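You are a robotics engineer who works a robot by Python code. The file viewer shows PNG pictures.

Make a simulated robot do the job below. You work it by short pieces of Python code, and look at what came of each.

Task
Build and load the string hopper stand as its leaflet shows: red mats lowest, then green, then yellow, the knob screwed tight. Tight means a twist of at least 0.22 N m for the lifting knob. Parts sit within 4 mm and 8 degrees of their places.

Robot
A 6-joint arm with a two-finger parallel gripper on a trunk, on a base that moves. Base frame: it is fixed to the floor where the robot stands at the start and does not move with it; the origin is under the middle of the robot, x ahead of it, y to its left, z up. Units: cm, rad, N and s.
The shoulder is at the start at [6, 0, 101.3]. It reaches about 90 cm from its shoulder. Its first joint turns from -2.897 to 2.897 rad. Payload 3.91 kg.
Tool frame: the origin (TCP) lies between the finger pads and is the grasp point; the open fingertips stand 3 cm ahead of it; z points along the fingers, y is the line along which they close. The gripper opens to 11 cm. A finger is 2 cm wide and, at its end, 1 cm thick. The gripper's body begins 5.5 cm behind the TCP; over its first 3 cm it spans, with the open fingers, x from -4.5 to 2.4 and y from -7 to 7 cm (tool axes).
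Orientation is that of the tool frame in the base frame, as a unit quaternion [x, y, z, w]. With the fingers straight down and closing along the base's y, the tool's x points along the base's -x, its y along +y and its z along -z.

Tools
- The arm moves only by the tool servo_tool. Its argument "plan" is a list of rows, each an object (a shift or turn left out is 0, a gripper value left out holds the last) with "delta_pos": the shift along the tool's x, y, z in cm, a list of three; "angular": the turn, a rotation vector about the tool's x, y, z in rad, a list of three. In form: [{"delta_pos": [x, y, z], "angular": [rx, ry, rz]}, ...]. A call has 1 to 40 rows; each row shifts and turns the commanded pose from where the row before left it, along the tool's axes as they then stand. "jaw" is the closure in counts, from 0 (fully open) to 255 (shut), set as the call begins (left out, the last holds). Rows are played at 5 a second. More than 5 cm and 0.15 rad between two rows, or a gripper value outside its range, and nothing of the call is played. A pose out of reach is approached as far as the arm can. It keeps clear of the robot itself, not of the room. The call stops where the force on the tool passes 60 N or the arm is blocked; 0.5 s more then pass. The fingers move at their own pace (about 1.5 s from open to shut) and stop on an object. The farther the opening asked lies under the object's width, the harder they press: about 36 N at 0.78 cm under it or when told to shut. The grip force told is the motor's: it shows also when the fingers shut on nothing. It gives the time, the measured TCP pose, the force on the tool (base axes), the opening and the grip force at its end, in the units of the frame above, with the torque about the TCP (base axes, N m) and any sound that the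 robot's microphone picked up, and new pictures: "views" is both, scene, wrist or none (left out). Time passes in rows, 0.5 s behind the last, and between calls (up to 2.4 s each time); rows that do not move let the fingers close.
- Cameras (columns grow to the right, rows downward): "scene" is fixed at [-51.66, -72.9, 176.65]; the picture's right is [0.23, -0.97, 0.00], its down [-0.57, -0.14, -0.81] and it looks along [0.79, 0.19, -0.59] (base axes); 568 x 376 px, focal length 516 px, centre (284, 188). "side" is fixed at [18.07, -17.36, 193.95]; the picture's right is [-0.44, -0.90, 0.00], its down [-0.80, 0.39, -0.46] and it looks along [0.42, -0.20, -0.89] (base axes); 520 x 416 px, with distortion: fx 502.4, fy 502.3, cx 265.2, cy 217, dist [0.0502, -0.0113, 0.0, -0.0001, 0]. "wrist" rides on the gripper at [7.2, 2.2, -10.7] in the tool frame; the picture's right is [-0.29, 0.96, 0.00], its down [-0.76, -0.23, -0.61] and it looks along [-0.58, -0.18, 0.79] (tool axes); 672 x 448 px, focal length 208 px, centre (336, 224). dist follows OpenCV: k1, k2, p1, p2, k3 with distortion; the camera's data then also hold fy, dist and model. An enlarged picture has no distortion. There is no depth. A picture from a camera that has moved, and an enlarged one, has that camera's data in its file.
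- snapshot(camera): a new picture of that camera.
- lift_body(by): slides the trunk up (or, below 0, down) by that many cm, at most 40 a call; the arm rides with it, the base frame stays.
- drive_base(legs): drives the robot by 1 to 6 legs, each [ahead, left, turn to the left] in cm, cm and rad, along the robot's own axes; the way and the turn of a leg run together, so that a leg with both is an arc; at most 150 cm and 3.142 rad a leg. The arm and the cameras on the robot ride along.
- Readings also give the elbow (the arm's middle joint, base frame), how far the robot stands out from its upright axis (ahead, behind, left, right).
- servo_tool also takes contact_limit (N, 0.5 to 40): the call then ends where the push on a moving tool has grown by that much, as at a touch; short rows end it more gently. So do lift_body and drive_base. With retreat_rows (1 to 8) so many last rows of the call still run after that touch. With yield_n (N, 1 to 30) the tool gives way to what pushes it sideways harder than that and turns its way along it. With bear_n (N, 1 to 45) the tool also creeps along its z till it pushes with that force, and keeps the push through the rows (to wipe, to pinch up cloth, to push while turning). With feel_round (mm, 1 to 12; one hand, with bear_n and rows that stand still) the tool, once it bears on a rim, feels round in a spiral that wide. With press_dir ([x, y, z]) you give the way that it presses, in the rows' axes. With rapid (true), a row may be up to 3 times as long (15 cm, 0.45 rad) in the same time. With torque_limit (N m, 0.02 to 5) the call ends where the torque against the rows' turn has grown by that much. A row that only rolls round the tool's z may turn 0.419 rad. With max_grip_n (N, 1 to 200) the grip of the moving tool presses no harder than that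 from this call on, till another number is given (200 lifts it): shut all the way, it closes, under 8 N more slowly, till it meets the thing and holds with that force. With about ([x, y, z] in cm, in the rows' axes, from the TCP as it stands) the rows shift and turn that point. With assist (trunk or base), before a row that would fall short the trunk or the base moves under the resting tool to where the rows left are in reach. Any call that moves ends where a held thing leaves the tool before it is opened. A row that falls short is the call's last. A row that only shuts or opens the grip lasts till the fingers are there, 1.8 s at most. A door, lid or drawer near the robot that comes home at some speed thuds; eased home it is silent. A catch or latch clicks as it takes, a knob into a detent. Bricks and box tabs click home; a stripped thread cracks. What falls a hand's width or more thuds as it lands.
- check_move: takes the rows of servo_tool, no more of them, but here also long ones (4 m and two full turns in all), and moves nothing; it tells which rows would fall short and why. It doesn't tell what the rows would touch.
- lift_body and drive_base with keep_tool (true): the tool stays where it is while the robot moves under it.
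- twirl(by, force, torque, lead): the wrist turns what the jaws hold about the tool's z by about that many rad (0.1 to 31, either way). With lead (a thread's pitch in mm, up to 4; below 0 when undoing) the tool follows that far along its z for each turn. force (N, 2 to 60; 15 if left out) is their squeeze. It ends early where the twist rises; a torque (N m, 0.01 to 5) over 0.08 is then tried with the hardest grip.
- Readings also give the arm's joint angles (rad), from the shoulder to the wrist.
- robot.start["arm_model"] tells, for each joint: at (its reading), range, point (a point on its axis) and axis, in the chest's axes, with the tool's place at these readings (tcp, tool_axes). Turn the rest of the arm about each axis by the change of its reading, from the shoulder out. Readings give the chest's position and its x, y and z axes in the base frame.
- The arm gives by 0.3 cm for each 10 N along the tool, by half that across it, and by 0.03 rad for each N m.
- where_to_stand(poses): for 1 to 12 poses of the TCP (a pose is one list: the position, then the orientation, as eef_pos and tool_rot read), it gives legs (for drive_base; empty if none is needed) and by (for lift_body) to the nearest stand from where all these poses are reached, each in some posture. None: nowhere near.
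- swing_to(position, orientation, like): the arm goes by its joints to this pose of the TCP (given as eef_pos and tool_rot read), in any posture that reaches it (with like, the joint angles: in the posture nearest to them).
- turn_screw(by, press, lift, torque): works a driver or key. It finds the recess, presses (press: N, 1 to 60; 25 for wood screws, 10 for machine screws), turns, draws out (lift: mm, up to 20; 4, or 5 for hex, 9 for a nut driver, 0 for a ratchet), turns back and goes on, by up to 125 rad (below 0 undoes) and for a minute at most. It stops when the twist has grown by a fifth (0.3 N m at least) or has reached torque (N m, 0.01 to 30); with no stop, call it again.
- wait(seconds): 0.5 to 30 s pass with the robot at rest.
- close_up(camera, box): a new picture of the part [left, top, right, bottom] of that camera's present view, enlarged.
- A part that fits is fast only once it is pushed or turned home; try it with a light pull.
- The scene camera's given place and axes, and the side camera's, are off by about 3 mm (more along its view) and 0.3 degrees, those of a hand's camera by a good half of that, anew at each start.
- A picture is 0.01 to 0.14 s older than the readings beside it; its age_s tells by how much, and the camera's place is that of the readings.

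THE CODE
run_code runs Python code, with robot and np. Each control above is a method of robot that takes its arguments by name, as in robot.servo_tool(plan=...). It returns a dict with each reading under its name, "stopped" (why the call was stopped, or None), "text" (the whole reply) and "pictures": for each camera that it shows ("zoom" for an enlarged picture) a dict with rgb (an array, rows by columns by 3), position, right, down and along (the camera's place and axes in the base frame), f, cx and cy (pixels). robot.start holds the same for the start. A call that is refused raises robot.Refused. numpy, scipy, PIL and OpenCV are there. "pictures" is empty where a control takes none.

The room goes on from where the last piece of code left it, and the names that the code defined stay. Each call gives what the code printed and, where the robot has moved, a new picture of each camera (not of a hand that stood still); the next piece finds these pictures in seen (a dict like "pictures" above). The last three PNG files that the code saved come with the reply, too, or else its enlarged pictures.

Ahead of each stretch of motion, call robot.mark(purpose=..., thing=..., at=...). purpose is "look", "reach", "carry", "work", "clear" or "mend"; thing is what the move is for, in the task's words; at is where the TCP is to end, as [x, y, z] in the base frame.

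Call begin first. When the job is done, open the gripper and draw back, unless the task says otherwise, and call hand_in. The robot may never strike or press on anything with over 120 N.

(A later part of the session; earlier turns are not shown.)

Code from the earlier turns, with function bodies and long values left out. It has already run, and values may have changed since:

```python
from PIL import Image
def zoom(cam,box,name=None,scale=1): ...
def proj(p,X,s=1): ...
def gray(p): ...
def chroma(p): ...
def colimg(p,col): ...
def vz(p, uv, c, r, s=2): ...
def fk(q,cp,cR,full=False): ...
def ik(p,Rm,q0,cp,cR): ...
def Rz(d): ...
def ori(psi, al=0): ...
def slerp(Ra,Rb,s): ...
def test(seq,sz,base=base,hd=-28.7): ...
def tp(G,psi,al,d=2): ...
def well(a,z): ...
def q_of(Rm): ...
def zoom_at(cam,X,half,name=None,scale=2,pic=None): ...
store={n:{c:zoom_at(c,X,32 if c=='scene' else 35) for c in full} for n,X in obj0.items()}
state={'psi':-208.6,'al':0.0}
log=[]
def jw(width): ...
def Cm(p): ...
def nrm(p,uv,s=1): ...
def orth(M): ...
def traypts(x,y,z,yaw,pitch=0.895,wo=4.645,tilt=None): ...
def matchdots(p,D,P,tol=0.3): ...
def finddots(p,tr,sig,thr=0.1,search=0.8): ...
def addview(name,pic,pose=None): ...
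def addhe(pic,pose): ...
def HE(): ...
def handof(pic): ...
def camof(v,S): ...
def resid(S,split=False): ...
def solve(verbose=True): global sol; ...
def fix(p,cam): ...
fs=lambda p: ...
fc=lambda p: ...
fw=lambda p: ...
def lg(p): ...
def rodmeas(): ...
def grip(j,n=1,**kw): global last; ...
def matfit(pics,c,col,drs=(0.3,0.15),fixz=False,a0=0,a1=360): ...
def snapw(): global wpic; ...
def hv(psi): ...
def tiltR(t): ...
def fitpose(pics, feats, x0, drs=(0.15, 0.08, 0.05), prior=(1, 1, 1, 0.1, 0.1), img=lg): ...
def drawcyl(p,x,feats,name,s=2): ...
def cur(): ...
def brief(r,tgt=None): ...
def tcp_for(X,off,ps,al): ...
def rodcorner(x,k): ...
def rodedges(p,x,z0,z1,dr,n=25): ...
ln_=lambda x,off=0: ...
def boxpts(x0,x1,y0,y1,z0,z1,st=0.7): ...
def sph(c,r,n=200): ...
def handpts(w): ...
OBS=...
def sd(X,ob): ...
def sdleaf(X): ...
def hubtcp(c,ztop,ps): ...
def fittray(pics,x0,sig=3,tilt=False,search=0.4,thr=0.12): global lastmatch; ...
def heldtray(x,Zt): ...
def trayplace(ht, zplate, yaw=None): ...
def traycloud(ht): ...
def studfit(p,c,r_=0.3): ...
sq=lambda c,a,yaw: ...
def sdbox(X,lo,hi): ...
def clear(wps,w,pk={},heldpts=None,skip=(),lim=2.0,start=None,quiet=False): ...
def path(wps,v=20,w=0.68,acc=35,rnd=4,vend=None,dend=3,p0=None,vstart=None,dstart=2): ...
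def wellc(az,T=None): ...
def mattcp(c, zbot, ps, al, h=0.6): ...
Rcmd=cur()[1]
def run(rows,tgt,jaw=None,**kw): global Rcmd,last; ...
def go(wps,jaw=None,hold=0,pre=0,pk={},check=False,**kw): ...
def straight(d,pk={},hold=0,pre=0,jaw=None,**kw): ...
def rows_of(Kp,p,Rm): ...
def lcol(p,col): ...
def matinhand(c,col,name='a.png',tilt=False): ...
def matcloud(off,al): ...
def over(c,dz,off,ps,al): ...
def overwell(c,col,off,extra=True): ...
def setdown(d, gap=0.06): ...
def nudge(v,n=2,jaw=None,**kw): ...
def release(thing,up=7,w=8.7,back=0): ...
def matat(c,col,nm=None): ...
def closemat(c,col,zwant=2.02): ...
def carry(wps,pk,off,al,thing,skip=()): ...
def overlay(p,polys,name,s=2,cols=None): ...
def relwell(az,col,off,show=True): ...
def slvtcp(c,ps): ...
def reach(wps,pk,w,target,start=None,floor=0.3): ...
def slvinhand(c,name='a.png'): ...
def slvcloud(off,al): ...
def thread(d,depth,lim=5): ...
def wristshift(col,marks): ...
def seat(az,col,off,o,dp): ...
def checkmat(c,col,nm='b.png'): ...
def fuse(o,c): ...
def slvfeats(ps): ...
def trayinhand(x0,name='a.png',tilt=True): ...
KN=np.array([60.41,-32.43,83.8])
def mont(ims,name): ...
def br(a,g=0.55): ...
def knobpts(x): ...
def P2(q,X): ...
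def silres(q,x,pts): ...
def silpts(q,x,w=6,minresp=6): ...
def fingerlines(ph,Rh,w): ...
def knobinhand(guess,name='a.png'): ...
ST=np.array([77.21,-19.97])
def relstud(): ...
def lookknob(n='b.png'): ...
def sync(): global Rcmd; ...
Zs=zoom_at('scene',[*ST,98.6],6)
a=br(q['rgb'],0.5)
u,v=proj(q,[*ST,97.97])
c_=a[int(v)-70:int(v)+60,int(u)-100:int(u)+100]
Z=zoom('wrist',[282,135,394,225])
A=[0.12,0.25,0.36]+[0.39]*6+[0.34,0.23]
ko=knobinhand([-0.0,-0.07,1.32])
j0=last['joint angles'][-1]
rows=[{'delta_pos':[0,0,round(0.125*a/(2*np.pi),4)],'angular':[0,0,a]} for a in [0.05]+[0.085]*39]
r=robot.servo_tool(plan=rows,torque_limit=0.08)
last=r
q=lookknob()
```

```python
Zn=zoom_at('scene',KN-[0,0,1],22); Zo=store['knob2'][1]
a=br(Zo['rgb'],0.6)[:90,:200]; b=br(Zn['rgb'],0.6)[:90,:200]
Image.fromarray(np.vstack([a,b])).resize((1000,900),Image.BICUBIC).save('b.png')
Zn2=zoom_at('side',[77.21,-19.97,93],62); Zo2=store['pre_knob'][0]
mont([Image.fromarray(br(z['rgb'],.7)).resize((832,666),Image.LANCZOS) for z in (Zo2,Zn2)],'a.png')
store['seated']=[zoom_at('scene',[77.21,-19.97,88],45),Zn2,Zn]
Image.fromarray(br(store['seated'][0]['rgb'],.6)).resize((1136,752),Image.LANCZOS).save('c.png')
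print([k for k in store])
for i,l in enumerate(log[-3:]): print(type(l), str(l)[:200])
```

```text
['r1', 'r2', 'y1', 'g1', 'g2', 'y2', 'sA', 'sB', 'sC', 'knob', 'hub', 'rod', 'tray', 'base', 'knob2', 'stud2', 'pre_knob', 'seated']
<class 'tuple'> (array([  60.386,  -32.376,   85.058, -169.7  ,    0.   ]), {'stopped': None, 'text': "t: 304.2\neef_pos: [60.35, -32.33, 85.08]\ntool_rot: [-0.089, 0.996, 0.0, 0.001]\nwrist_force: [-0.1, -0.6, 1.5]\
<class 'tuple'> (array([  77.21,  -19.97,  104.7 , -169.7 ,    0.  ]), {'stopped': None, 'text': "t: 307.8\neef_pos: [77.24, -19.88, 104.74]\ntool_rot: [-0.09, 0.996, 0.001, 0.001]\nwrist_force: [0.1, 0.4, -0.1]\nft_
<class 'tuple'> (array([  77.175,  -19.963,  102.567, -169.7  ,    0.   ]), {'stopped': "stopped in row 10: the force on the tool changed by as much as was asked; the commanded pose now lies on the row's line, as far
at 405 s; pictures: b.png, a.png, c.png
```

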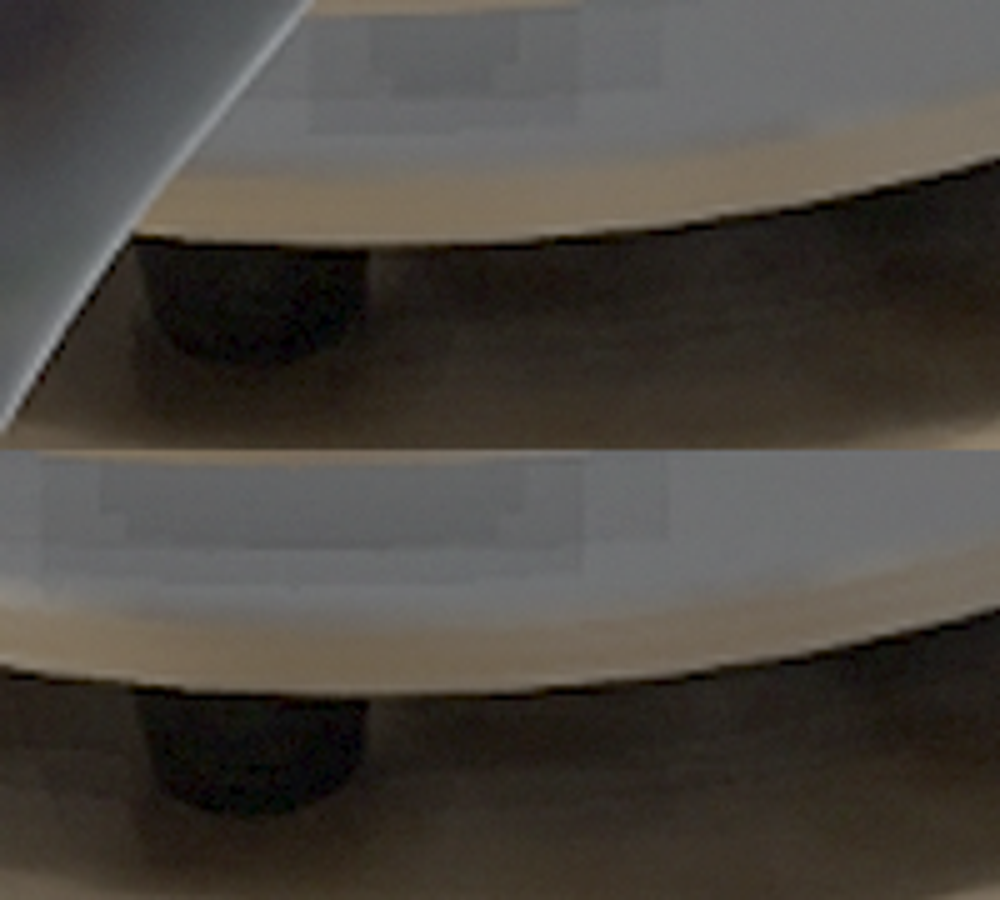

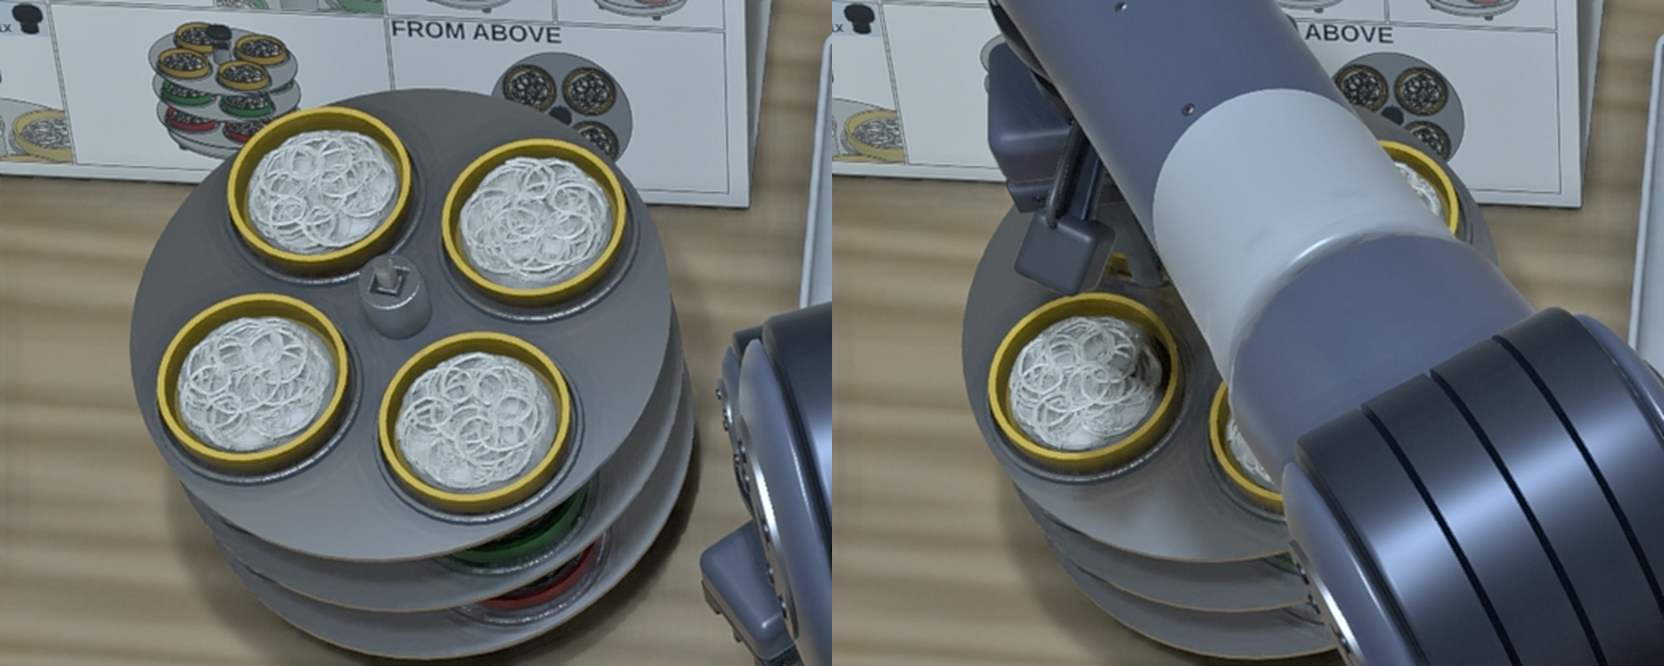

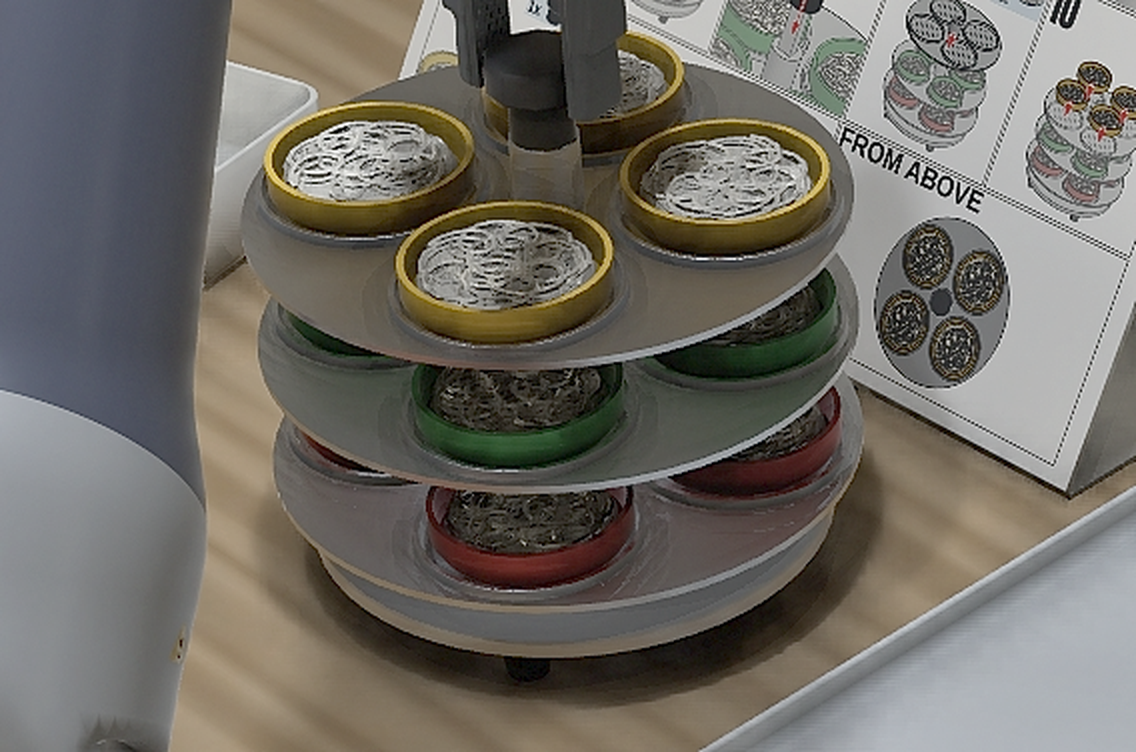

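```python
grip(jw(3.1),n=2,max_grip_n=26); j0=last['joint angles'][-1]; print('torque before',last['ft_torque'])
rows=[{'delta_pos':[0,0,0],'angular':[0,0,0.02]}]*20
r=robot.servo_tool(plan=rows,torque_limit=0.29); last=r; print(r['text'][:800]); print('rolled',r['joint angles'][-1]-j0)
sync(); q=lookknob()
Zn=zoom_at('scene',KN-[0,0,1],22)
a=br(Zo['rgb'],0.6)[:90,:200]; b=br(Zn['rgb'],0.6)[:90,:200]
Image.fromarray(np.vstack([a,b])).resize((600,540),Image.BICUBIC).save('c.png')
```

```text
t 405.7 pos [ 77.17 -19.91 102.69] (read-pic [-0.05  0.07  0.09]) F [ 3.3  0.1 -0.4] T [ 0.03 -0.06  0.05] w 3.84 g 23.4 dp [-0.    0.05  0.12] dR [ -0.08  -0.22 -28.71] 
    mean force: [2.45, 0.42, 0.14]
torque before [0.03, -0.06, 0.05]
t: 410.2
eef_pos: [77.14, -19.9, 102.72]
tool_rot: [0.346, 0.938, -0.002, 0.002]
wrist_force: [-0.9, -0.4, -0.2]
ft_torque: [0.05, -0.07, 0.2]
grip_width: 3.84
gripper_force: 24.1
joint angles: [-0.593, 0.857, 0.0, 0.925, -0.003, 1.354, 0.803]
elbow: [44.94, -22.78, 133.14]
joints allow a turn about the tool's z of: [2.094, -3.665]
trunk travel left (down, up): [-51.2, 7.8]
robot x, y, heading: [14.25, -22.42, -0.497]
stands out: [59.4, 29.6, 38.4, 29.6]
chest position: [14.22, -22.36, 107.28]
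chest axes: [[0.8773, -0.4799, -0.0009], [0.4799, 0.8773, -0.0011], [0.0013, 0.0006, 1.0]]
rolled 0.38900000000000007
at [ 77.17  -19.938 102.677] psi -220.5794640600319
knob underside (by hand) [ 77.184 -19.957  97.977] tilt [ 0.003 -0.004 -1.   ]
at 410 s; pictures: scene, wrist, side, b.png, c.png
```

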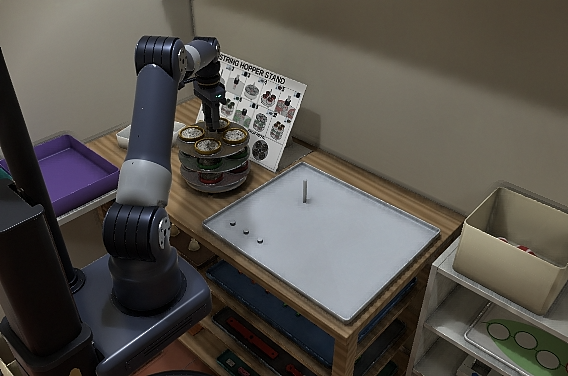

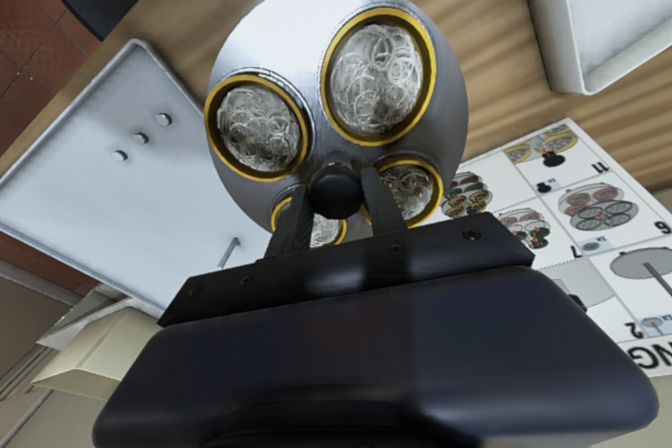

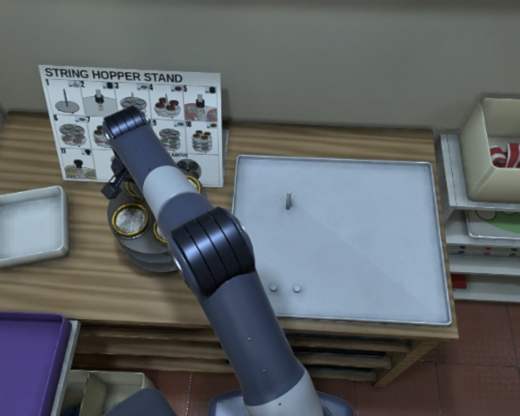

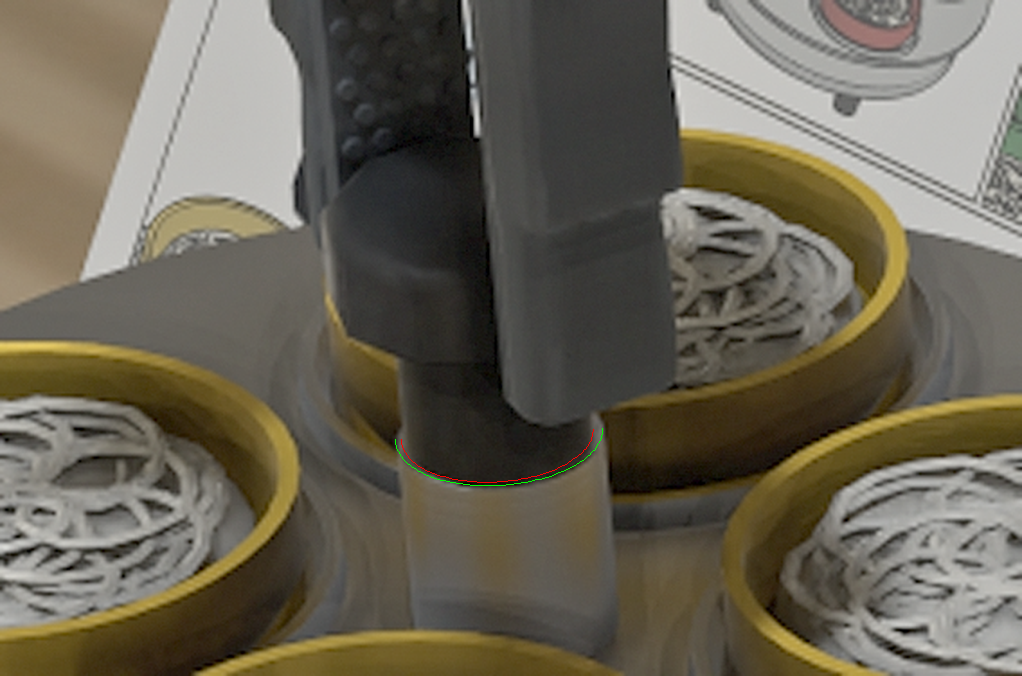

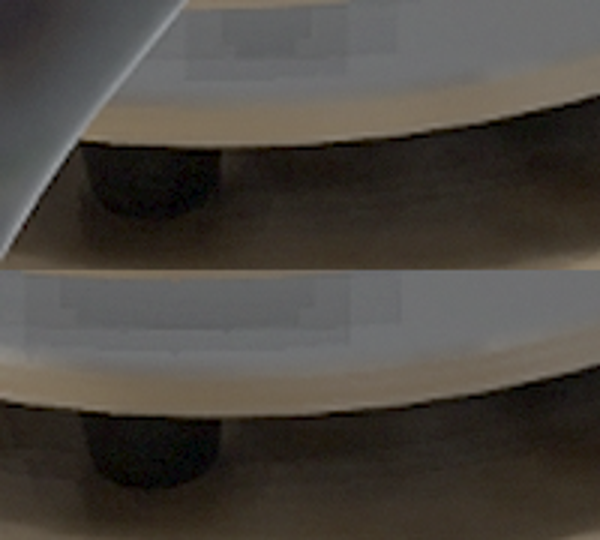

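```python
j0=last['joint angles'][-1]
rows=[{'delta_pos':[0,0,0],'angular':[0,0,0.025]}]*12
r=robot.servo_tool(plan=rows,torque_limit=0.16); last=r; print(r['text'][:800]); print('rolled',r['joint angles'][-1]-j0)
sync(); q=lookknob()
Zn=zoom_at('scene',KN-[0,0,1],22)
a=br(Zo['rgb'],0.6)[:90,:200]; b=br(Zn['rgb'],0.6)[:90,:200]
Image.fromarray(np.vstack([a,b])).resize((600,540),Image.BICUBIC).save('c.png')
ko=knobinhand([-0.0,-0.07,1.32])
```

```text
t: 413.0
eef_pos: [77.14, -19.91, 102.71]
tool_rot: [0.426, 0.905, -0.002, 0.0]
wrist_force: [-1.4, -1.6, 0.1]
ft_torque: [-0.17, 0.25, -0.24]
grip_width: 3.84
gripper_force: 24.2
joint angles: [-0.593, 0.86, 0.0, 0.92, -0.003, 1.361, 0.972]
elbow: [44.9, -23.05, 133.58]
joints allow a turn about the tool's z of: [1.92, -3.84]
trunk travel left (down, up): [-51.2, 7.8]
robot x, y, heading: [14.25, -22.42, -0.497]
stands out: [59.5, 29.6, 39.6, 29.6]
chest position: [14.21, -22.37, 107.28]
chest axes: [[0.8774, -0.4798, -0.0008], [0.4798, 0.8774, -0.001], [0.0012, 0.0005, 1.0]]
stopped in row 8: the torque grew by the amount asked; the commanded pose is now the measured one
rolled 0.16899999999999993
at [ 77.112 -19.995 102.734] psi -230.41304587018055
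knob underside (by hand) [ 77.103 -20.016  98.034] tilt [-0.002 -0.005 -1.   ]
knob in hand [ 0.056 -0.091  1.434] yaw 1.2405202612793005 res 0.25 100
at 413 s; pictures: scene, wrist, side, b.png, c.png, a.png
```

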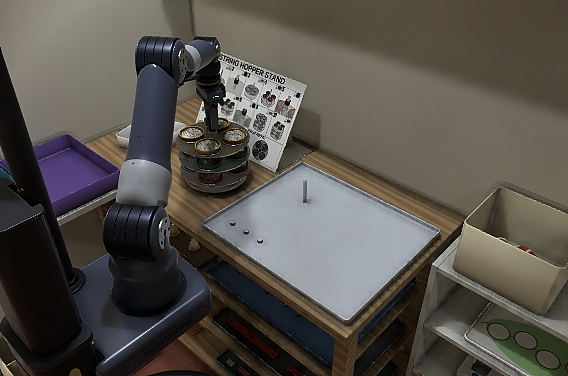

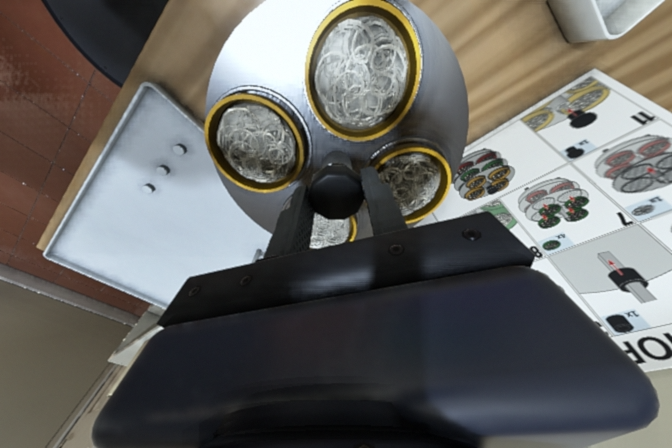

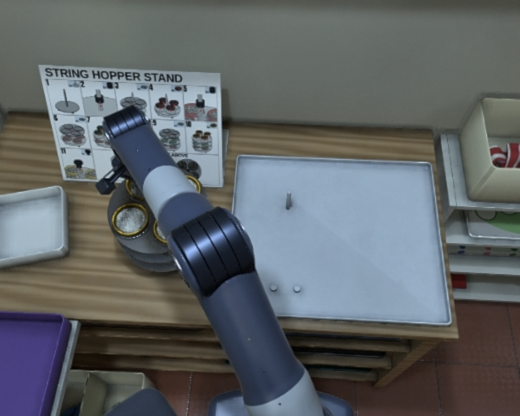

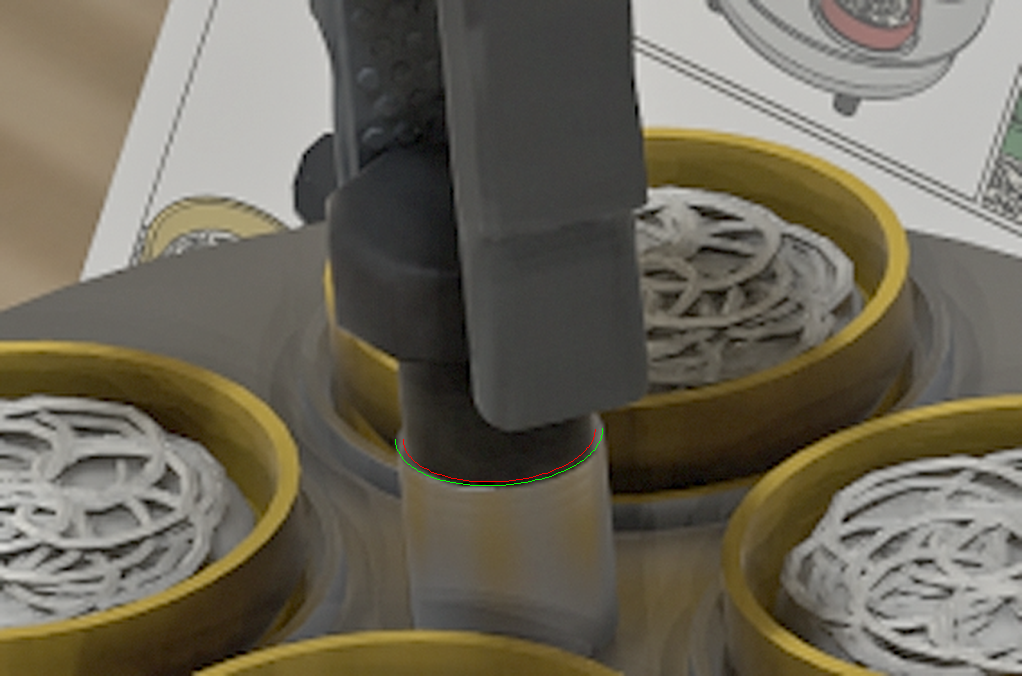

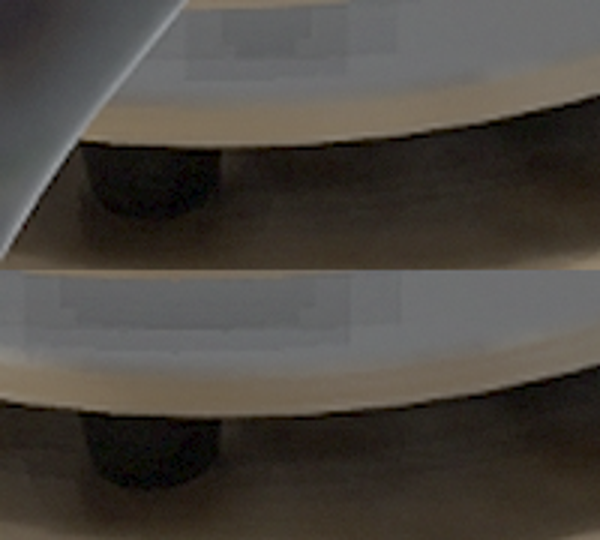

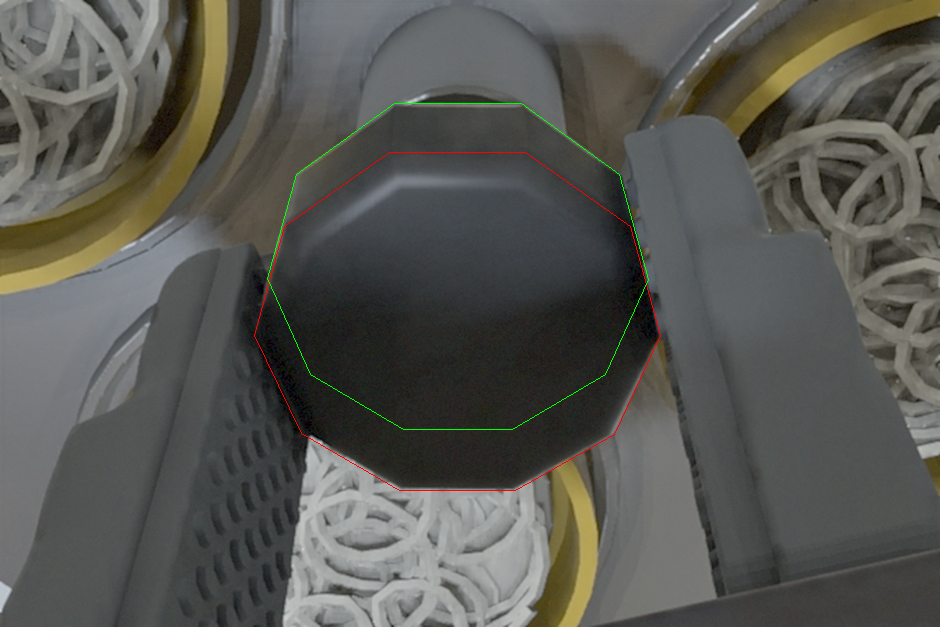

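```python
j0=last['joint angles'][-1]
tl=Rcmd.T@np.array([-0.17,0.25,0])*0.022
rows=[{'delta_pos':[0,0,0],'angular':[round(tl[0],4),round(tl[1],4),0.012]}]+[{'delta_pos':[0,0,0],'angular':[0,0,0.012]}]*2
r=robot.servo_tool(plan=rows); last=r; print(r['text'][:300]); print('rolled',r['joint angles'][-1]-j0)
sync()
Zn=zoom_at('scene',KN-[0,0,1],22)
a=br(Zo['rgb'],0.6)[:90,:200]; b=br(Zn['rgb'],0.6)[:90,:200]
Image.fromarray(np.vstack([a,b])).resize((600,540),Image.BICUBIC).save('c.png')
```

```text
t: 413.9
eef_pos: [77.13, -19.9, 102.71]
tool_rot: [0.433, 0.902, -0.004, 0.002]
wrist_force: [1.8, -1.8, -0.2]
ft_torque: [-0.26, 0.24, 0.38]
grip_width: 3.84
gripper_force: 23.6
joint angles: [-0.595, 0.859, 0.0, 0.923, -0.009, 1.358, 0.991]
elbow: [44.7, -22.95, 133.27]
joints allow a turn about 
rolled 0.019000000000000017
at [ 77.233 -19.946 102.71 ] psi -231.27059656237654
at 414 s; pictures: scene, wrist, side, c.png
```

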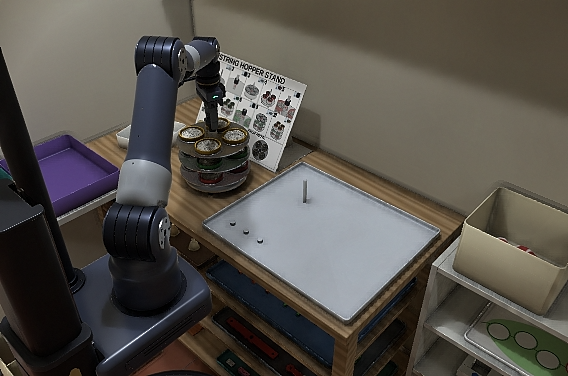

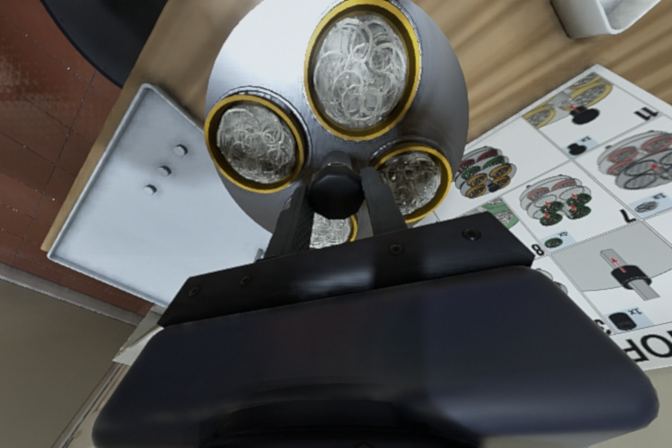

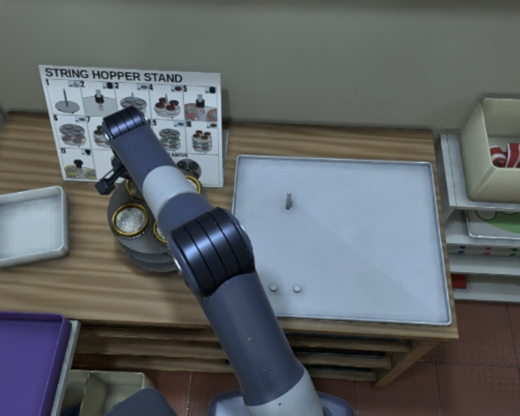

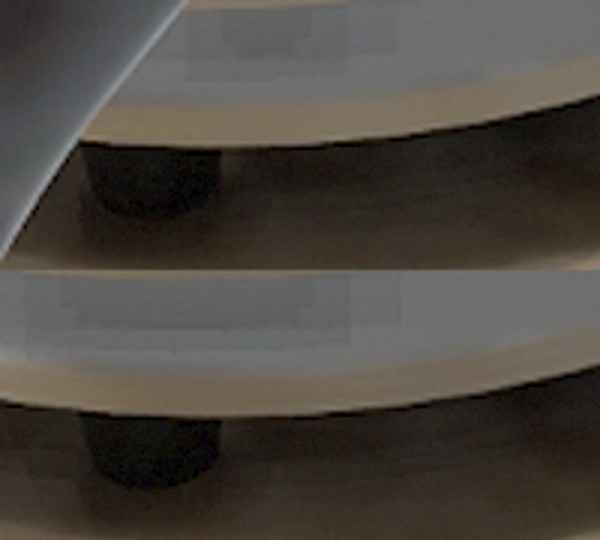

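```python
OBS['knobT']=(ST,2.0,97,101.35)
p=cur()[0]; ps=state['psi']; PE=np.array([60,-46,111.])
wps=[(p+[0,0,9],ps,0),(PE,-200,0)]; pk=dict(v=18,rnd=[4.5],vstart=6,dstart=1.5)
res=clear(wps,7,pk,lim=3)
robot.mark(purpose='clear',thing='lifting knob',at=PE.tolist())
r=go(wps,pk=pk,jaw=jw(8),pre=3,max_grip_n=200)
Za=zoom_at('scene',[77.21,-19.97,90],50); Zb=zoom_at('side',[77.21,-19.97,92],66)
Image.fromarray(br(Za['rgb'],.65)).resize((1363,902),Image.LANCZOS).save('a.png')
Image.fromarray(br(Zb['rgb'],.7)).resize((1144,915),Image.LANCZOS).save('b.png')
```

```text
rows 14 ik err 0.00 joint margins [130.  69.  44. 164.  27. 116.] min|J5| 78 near: {'fing-rod': (2.61, 0.0), 'fing-slv1': (2.77, 0.0), 'fing-w98': (2.97, 0.0), 'fing-w-82': (2.97, 0.0), 'fing-w8': (2.84, 0.0), 'fing-w188': (2.84, 0.0), 'fing-knobT': (1.47, 0.12)}
t 418.4 pos [ 59.59 -45.78 111.13] (read-pic [0.13 0.07 0.03]) F [0.8 0.  0.1] T [ 0.02 -0.03  0.02] w 7.98 g 0.0 dp [-0.41  0.22  0.13] dR [ 0.09  0.2  -0.94] 
    off the commanded turn by [ 0.09  0.2  -0.94]
at 418 s; pictures: scene, wrist, side, a.png, b.png
```

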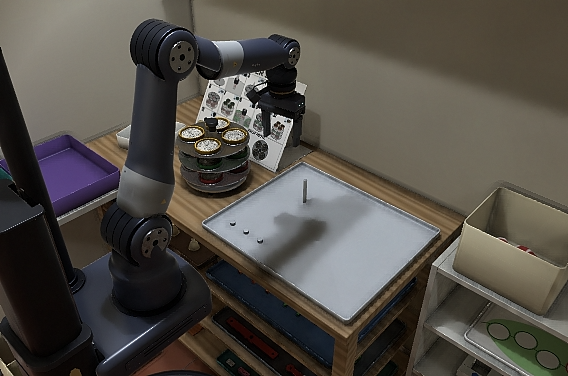

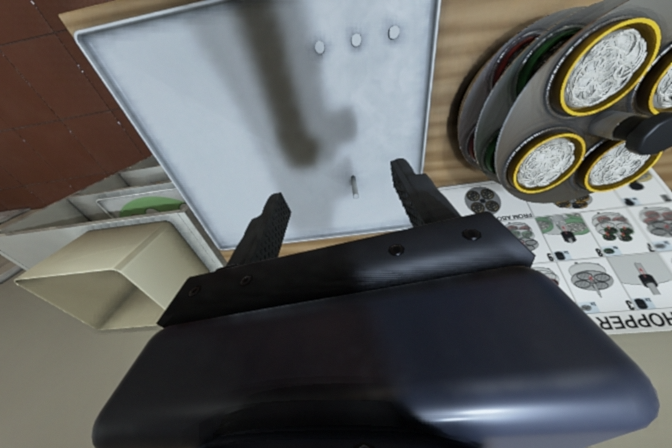

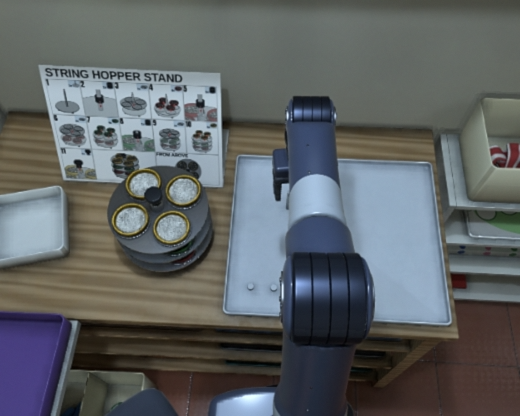

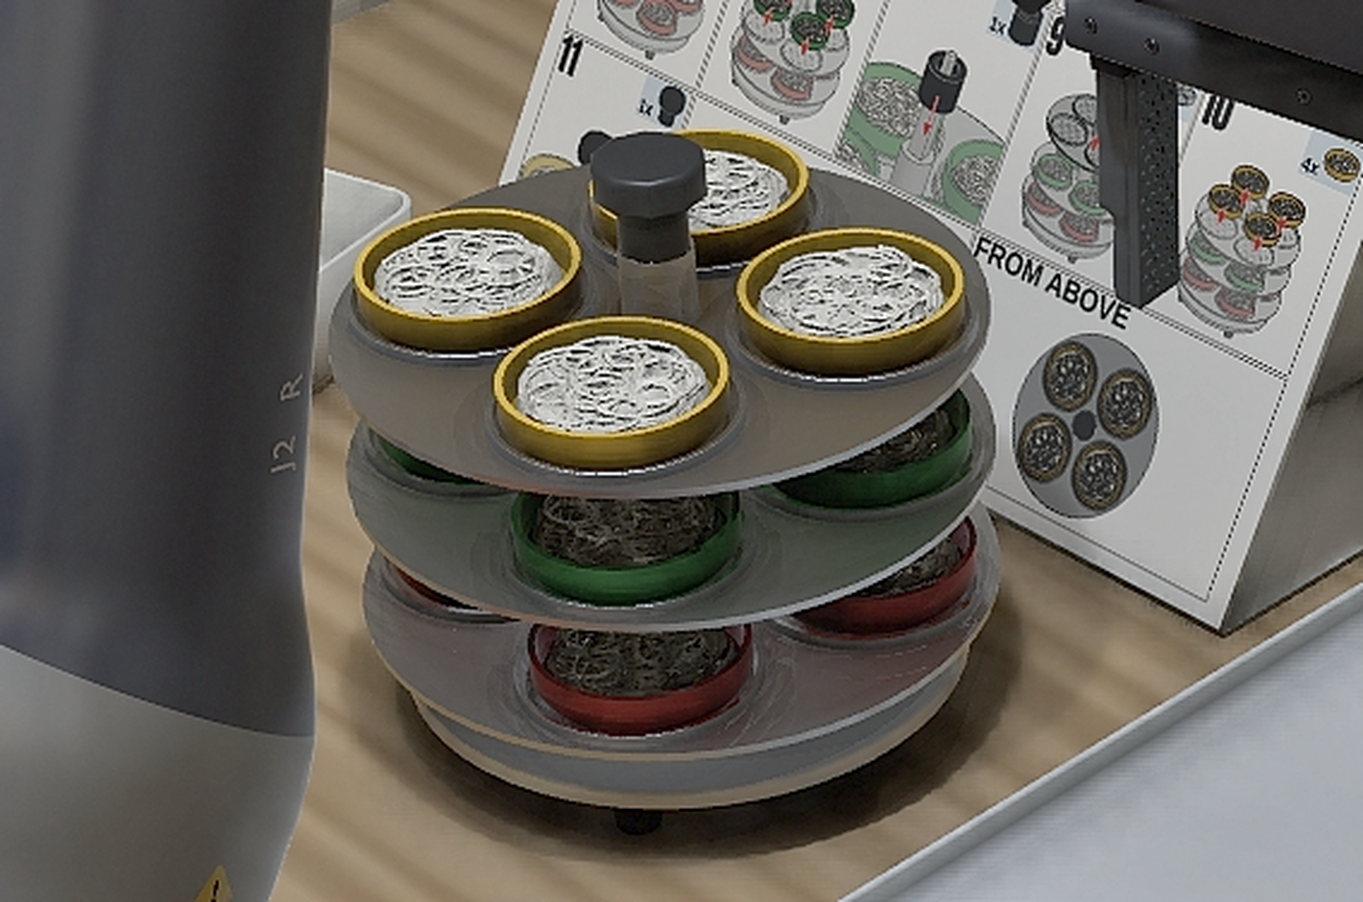

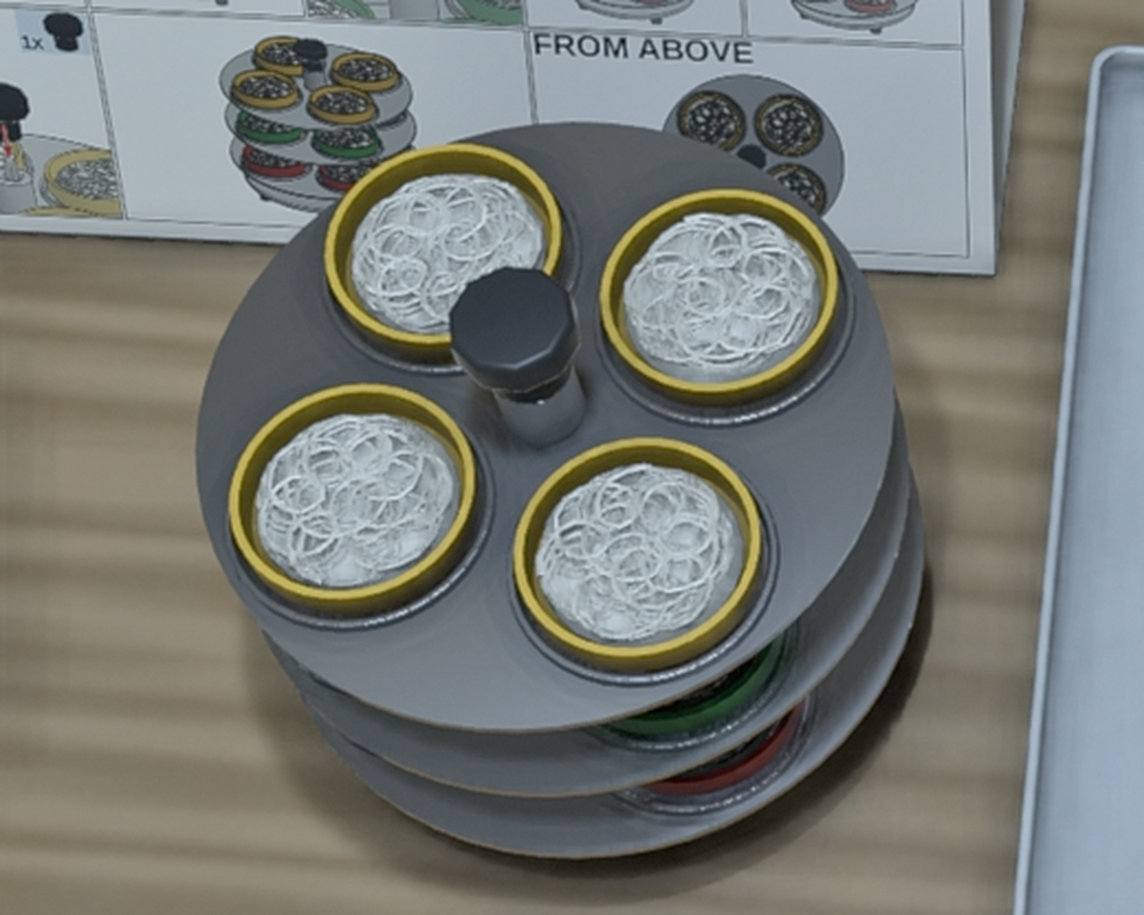

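```python
for az in (8,98,188,-82):
    c=wellc(az)[0]; m=matat(c+[0,0,1.6],'y'); d=m[0]-c-[0,0,1.6]
    a0=np.degrees(np.arctan2(*(c[:2]-ST)[::-1])); a1=np.degrees(np.arctan2(*(m[0][:2]-ST)[::-1]))
    print(az,'off',d.round(2),'|xy| %.2f'%np.linalg.norm(d[:2]),'turn about rod %.2f deg'%(a1-a0),m[1:])
qs=fs(zoom_at('side',[*ST,100.5],16)); qc=fc(zoom_at('scene',[*ST,100.5],16))
x=np.r_[ST,97.97+3.257,state['psi']*0-231.3+144+1.2,1.975,1.138]
T,B=knobpts(x); mont([overlay(q,[np.vstack([T,T[:1]]),np.vstack([B,B[:1]])],None,1.4) for q in (qs,qc)],'a.png')
```

```text
8 off [-0.11 -0.12 -0.03] |xy| 0.16 turn about rod -0.94 deg (0.01, [49, 60])
98 off [-0.03 -0.06 -0.03] |xy| 0.07 turn about rod 0.35 deg (0.009, [71, 72])
188 off [-0.18  0.11 -0.03] |xy| 0.21 turn about rod -1.14 deg (0.009, [72, 72])
-82 off [-0.11 -0.04 -0.03] |xy| 0.12 turn about rod -1.03 deg (0.01, [72, 72])
at 418 s; pictures: a.png
```

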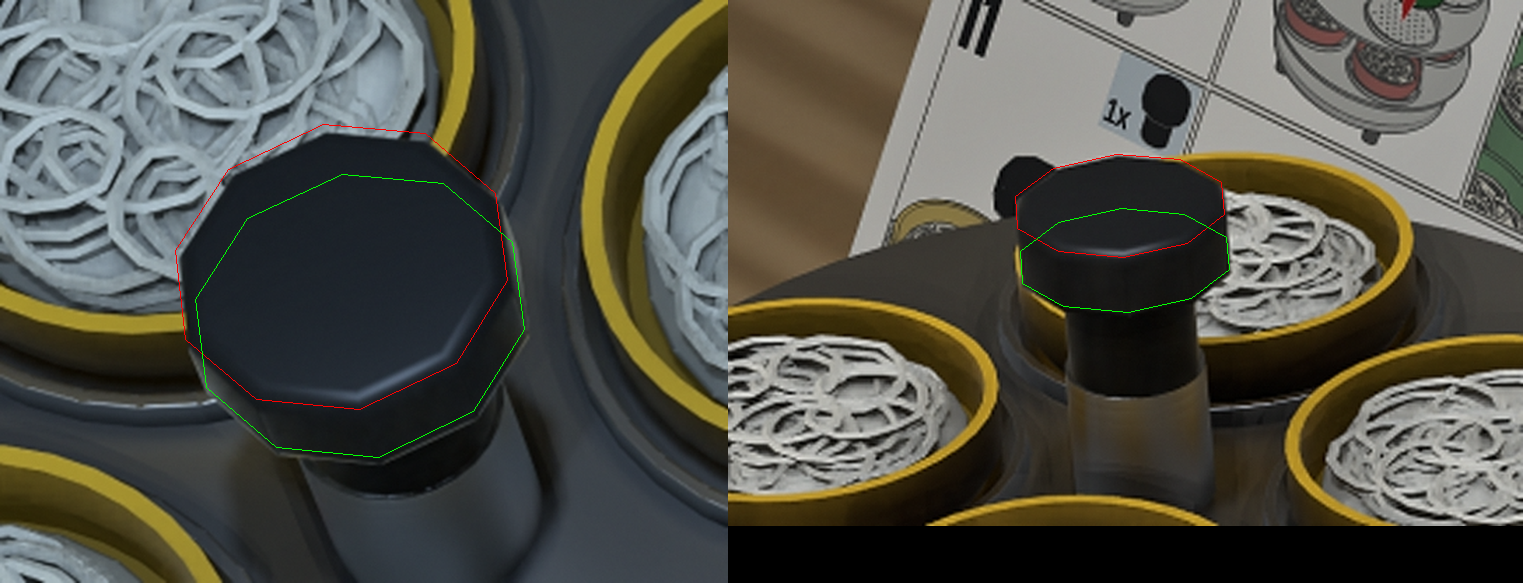

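Request:
hand_in()

```text
Handed in.
```

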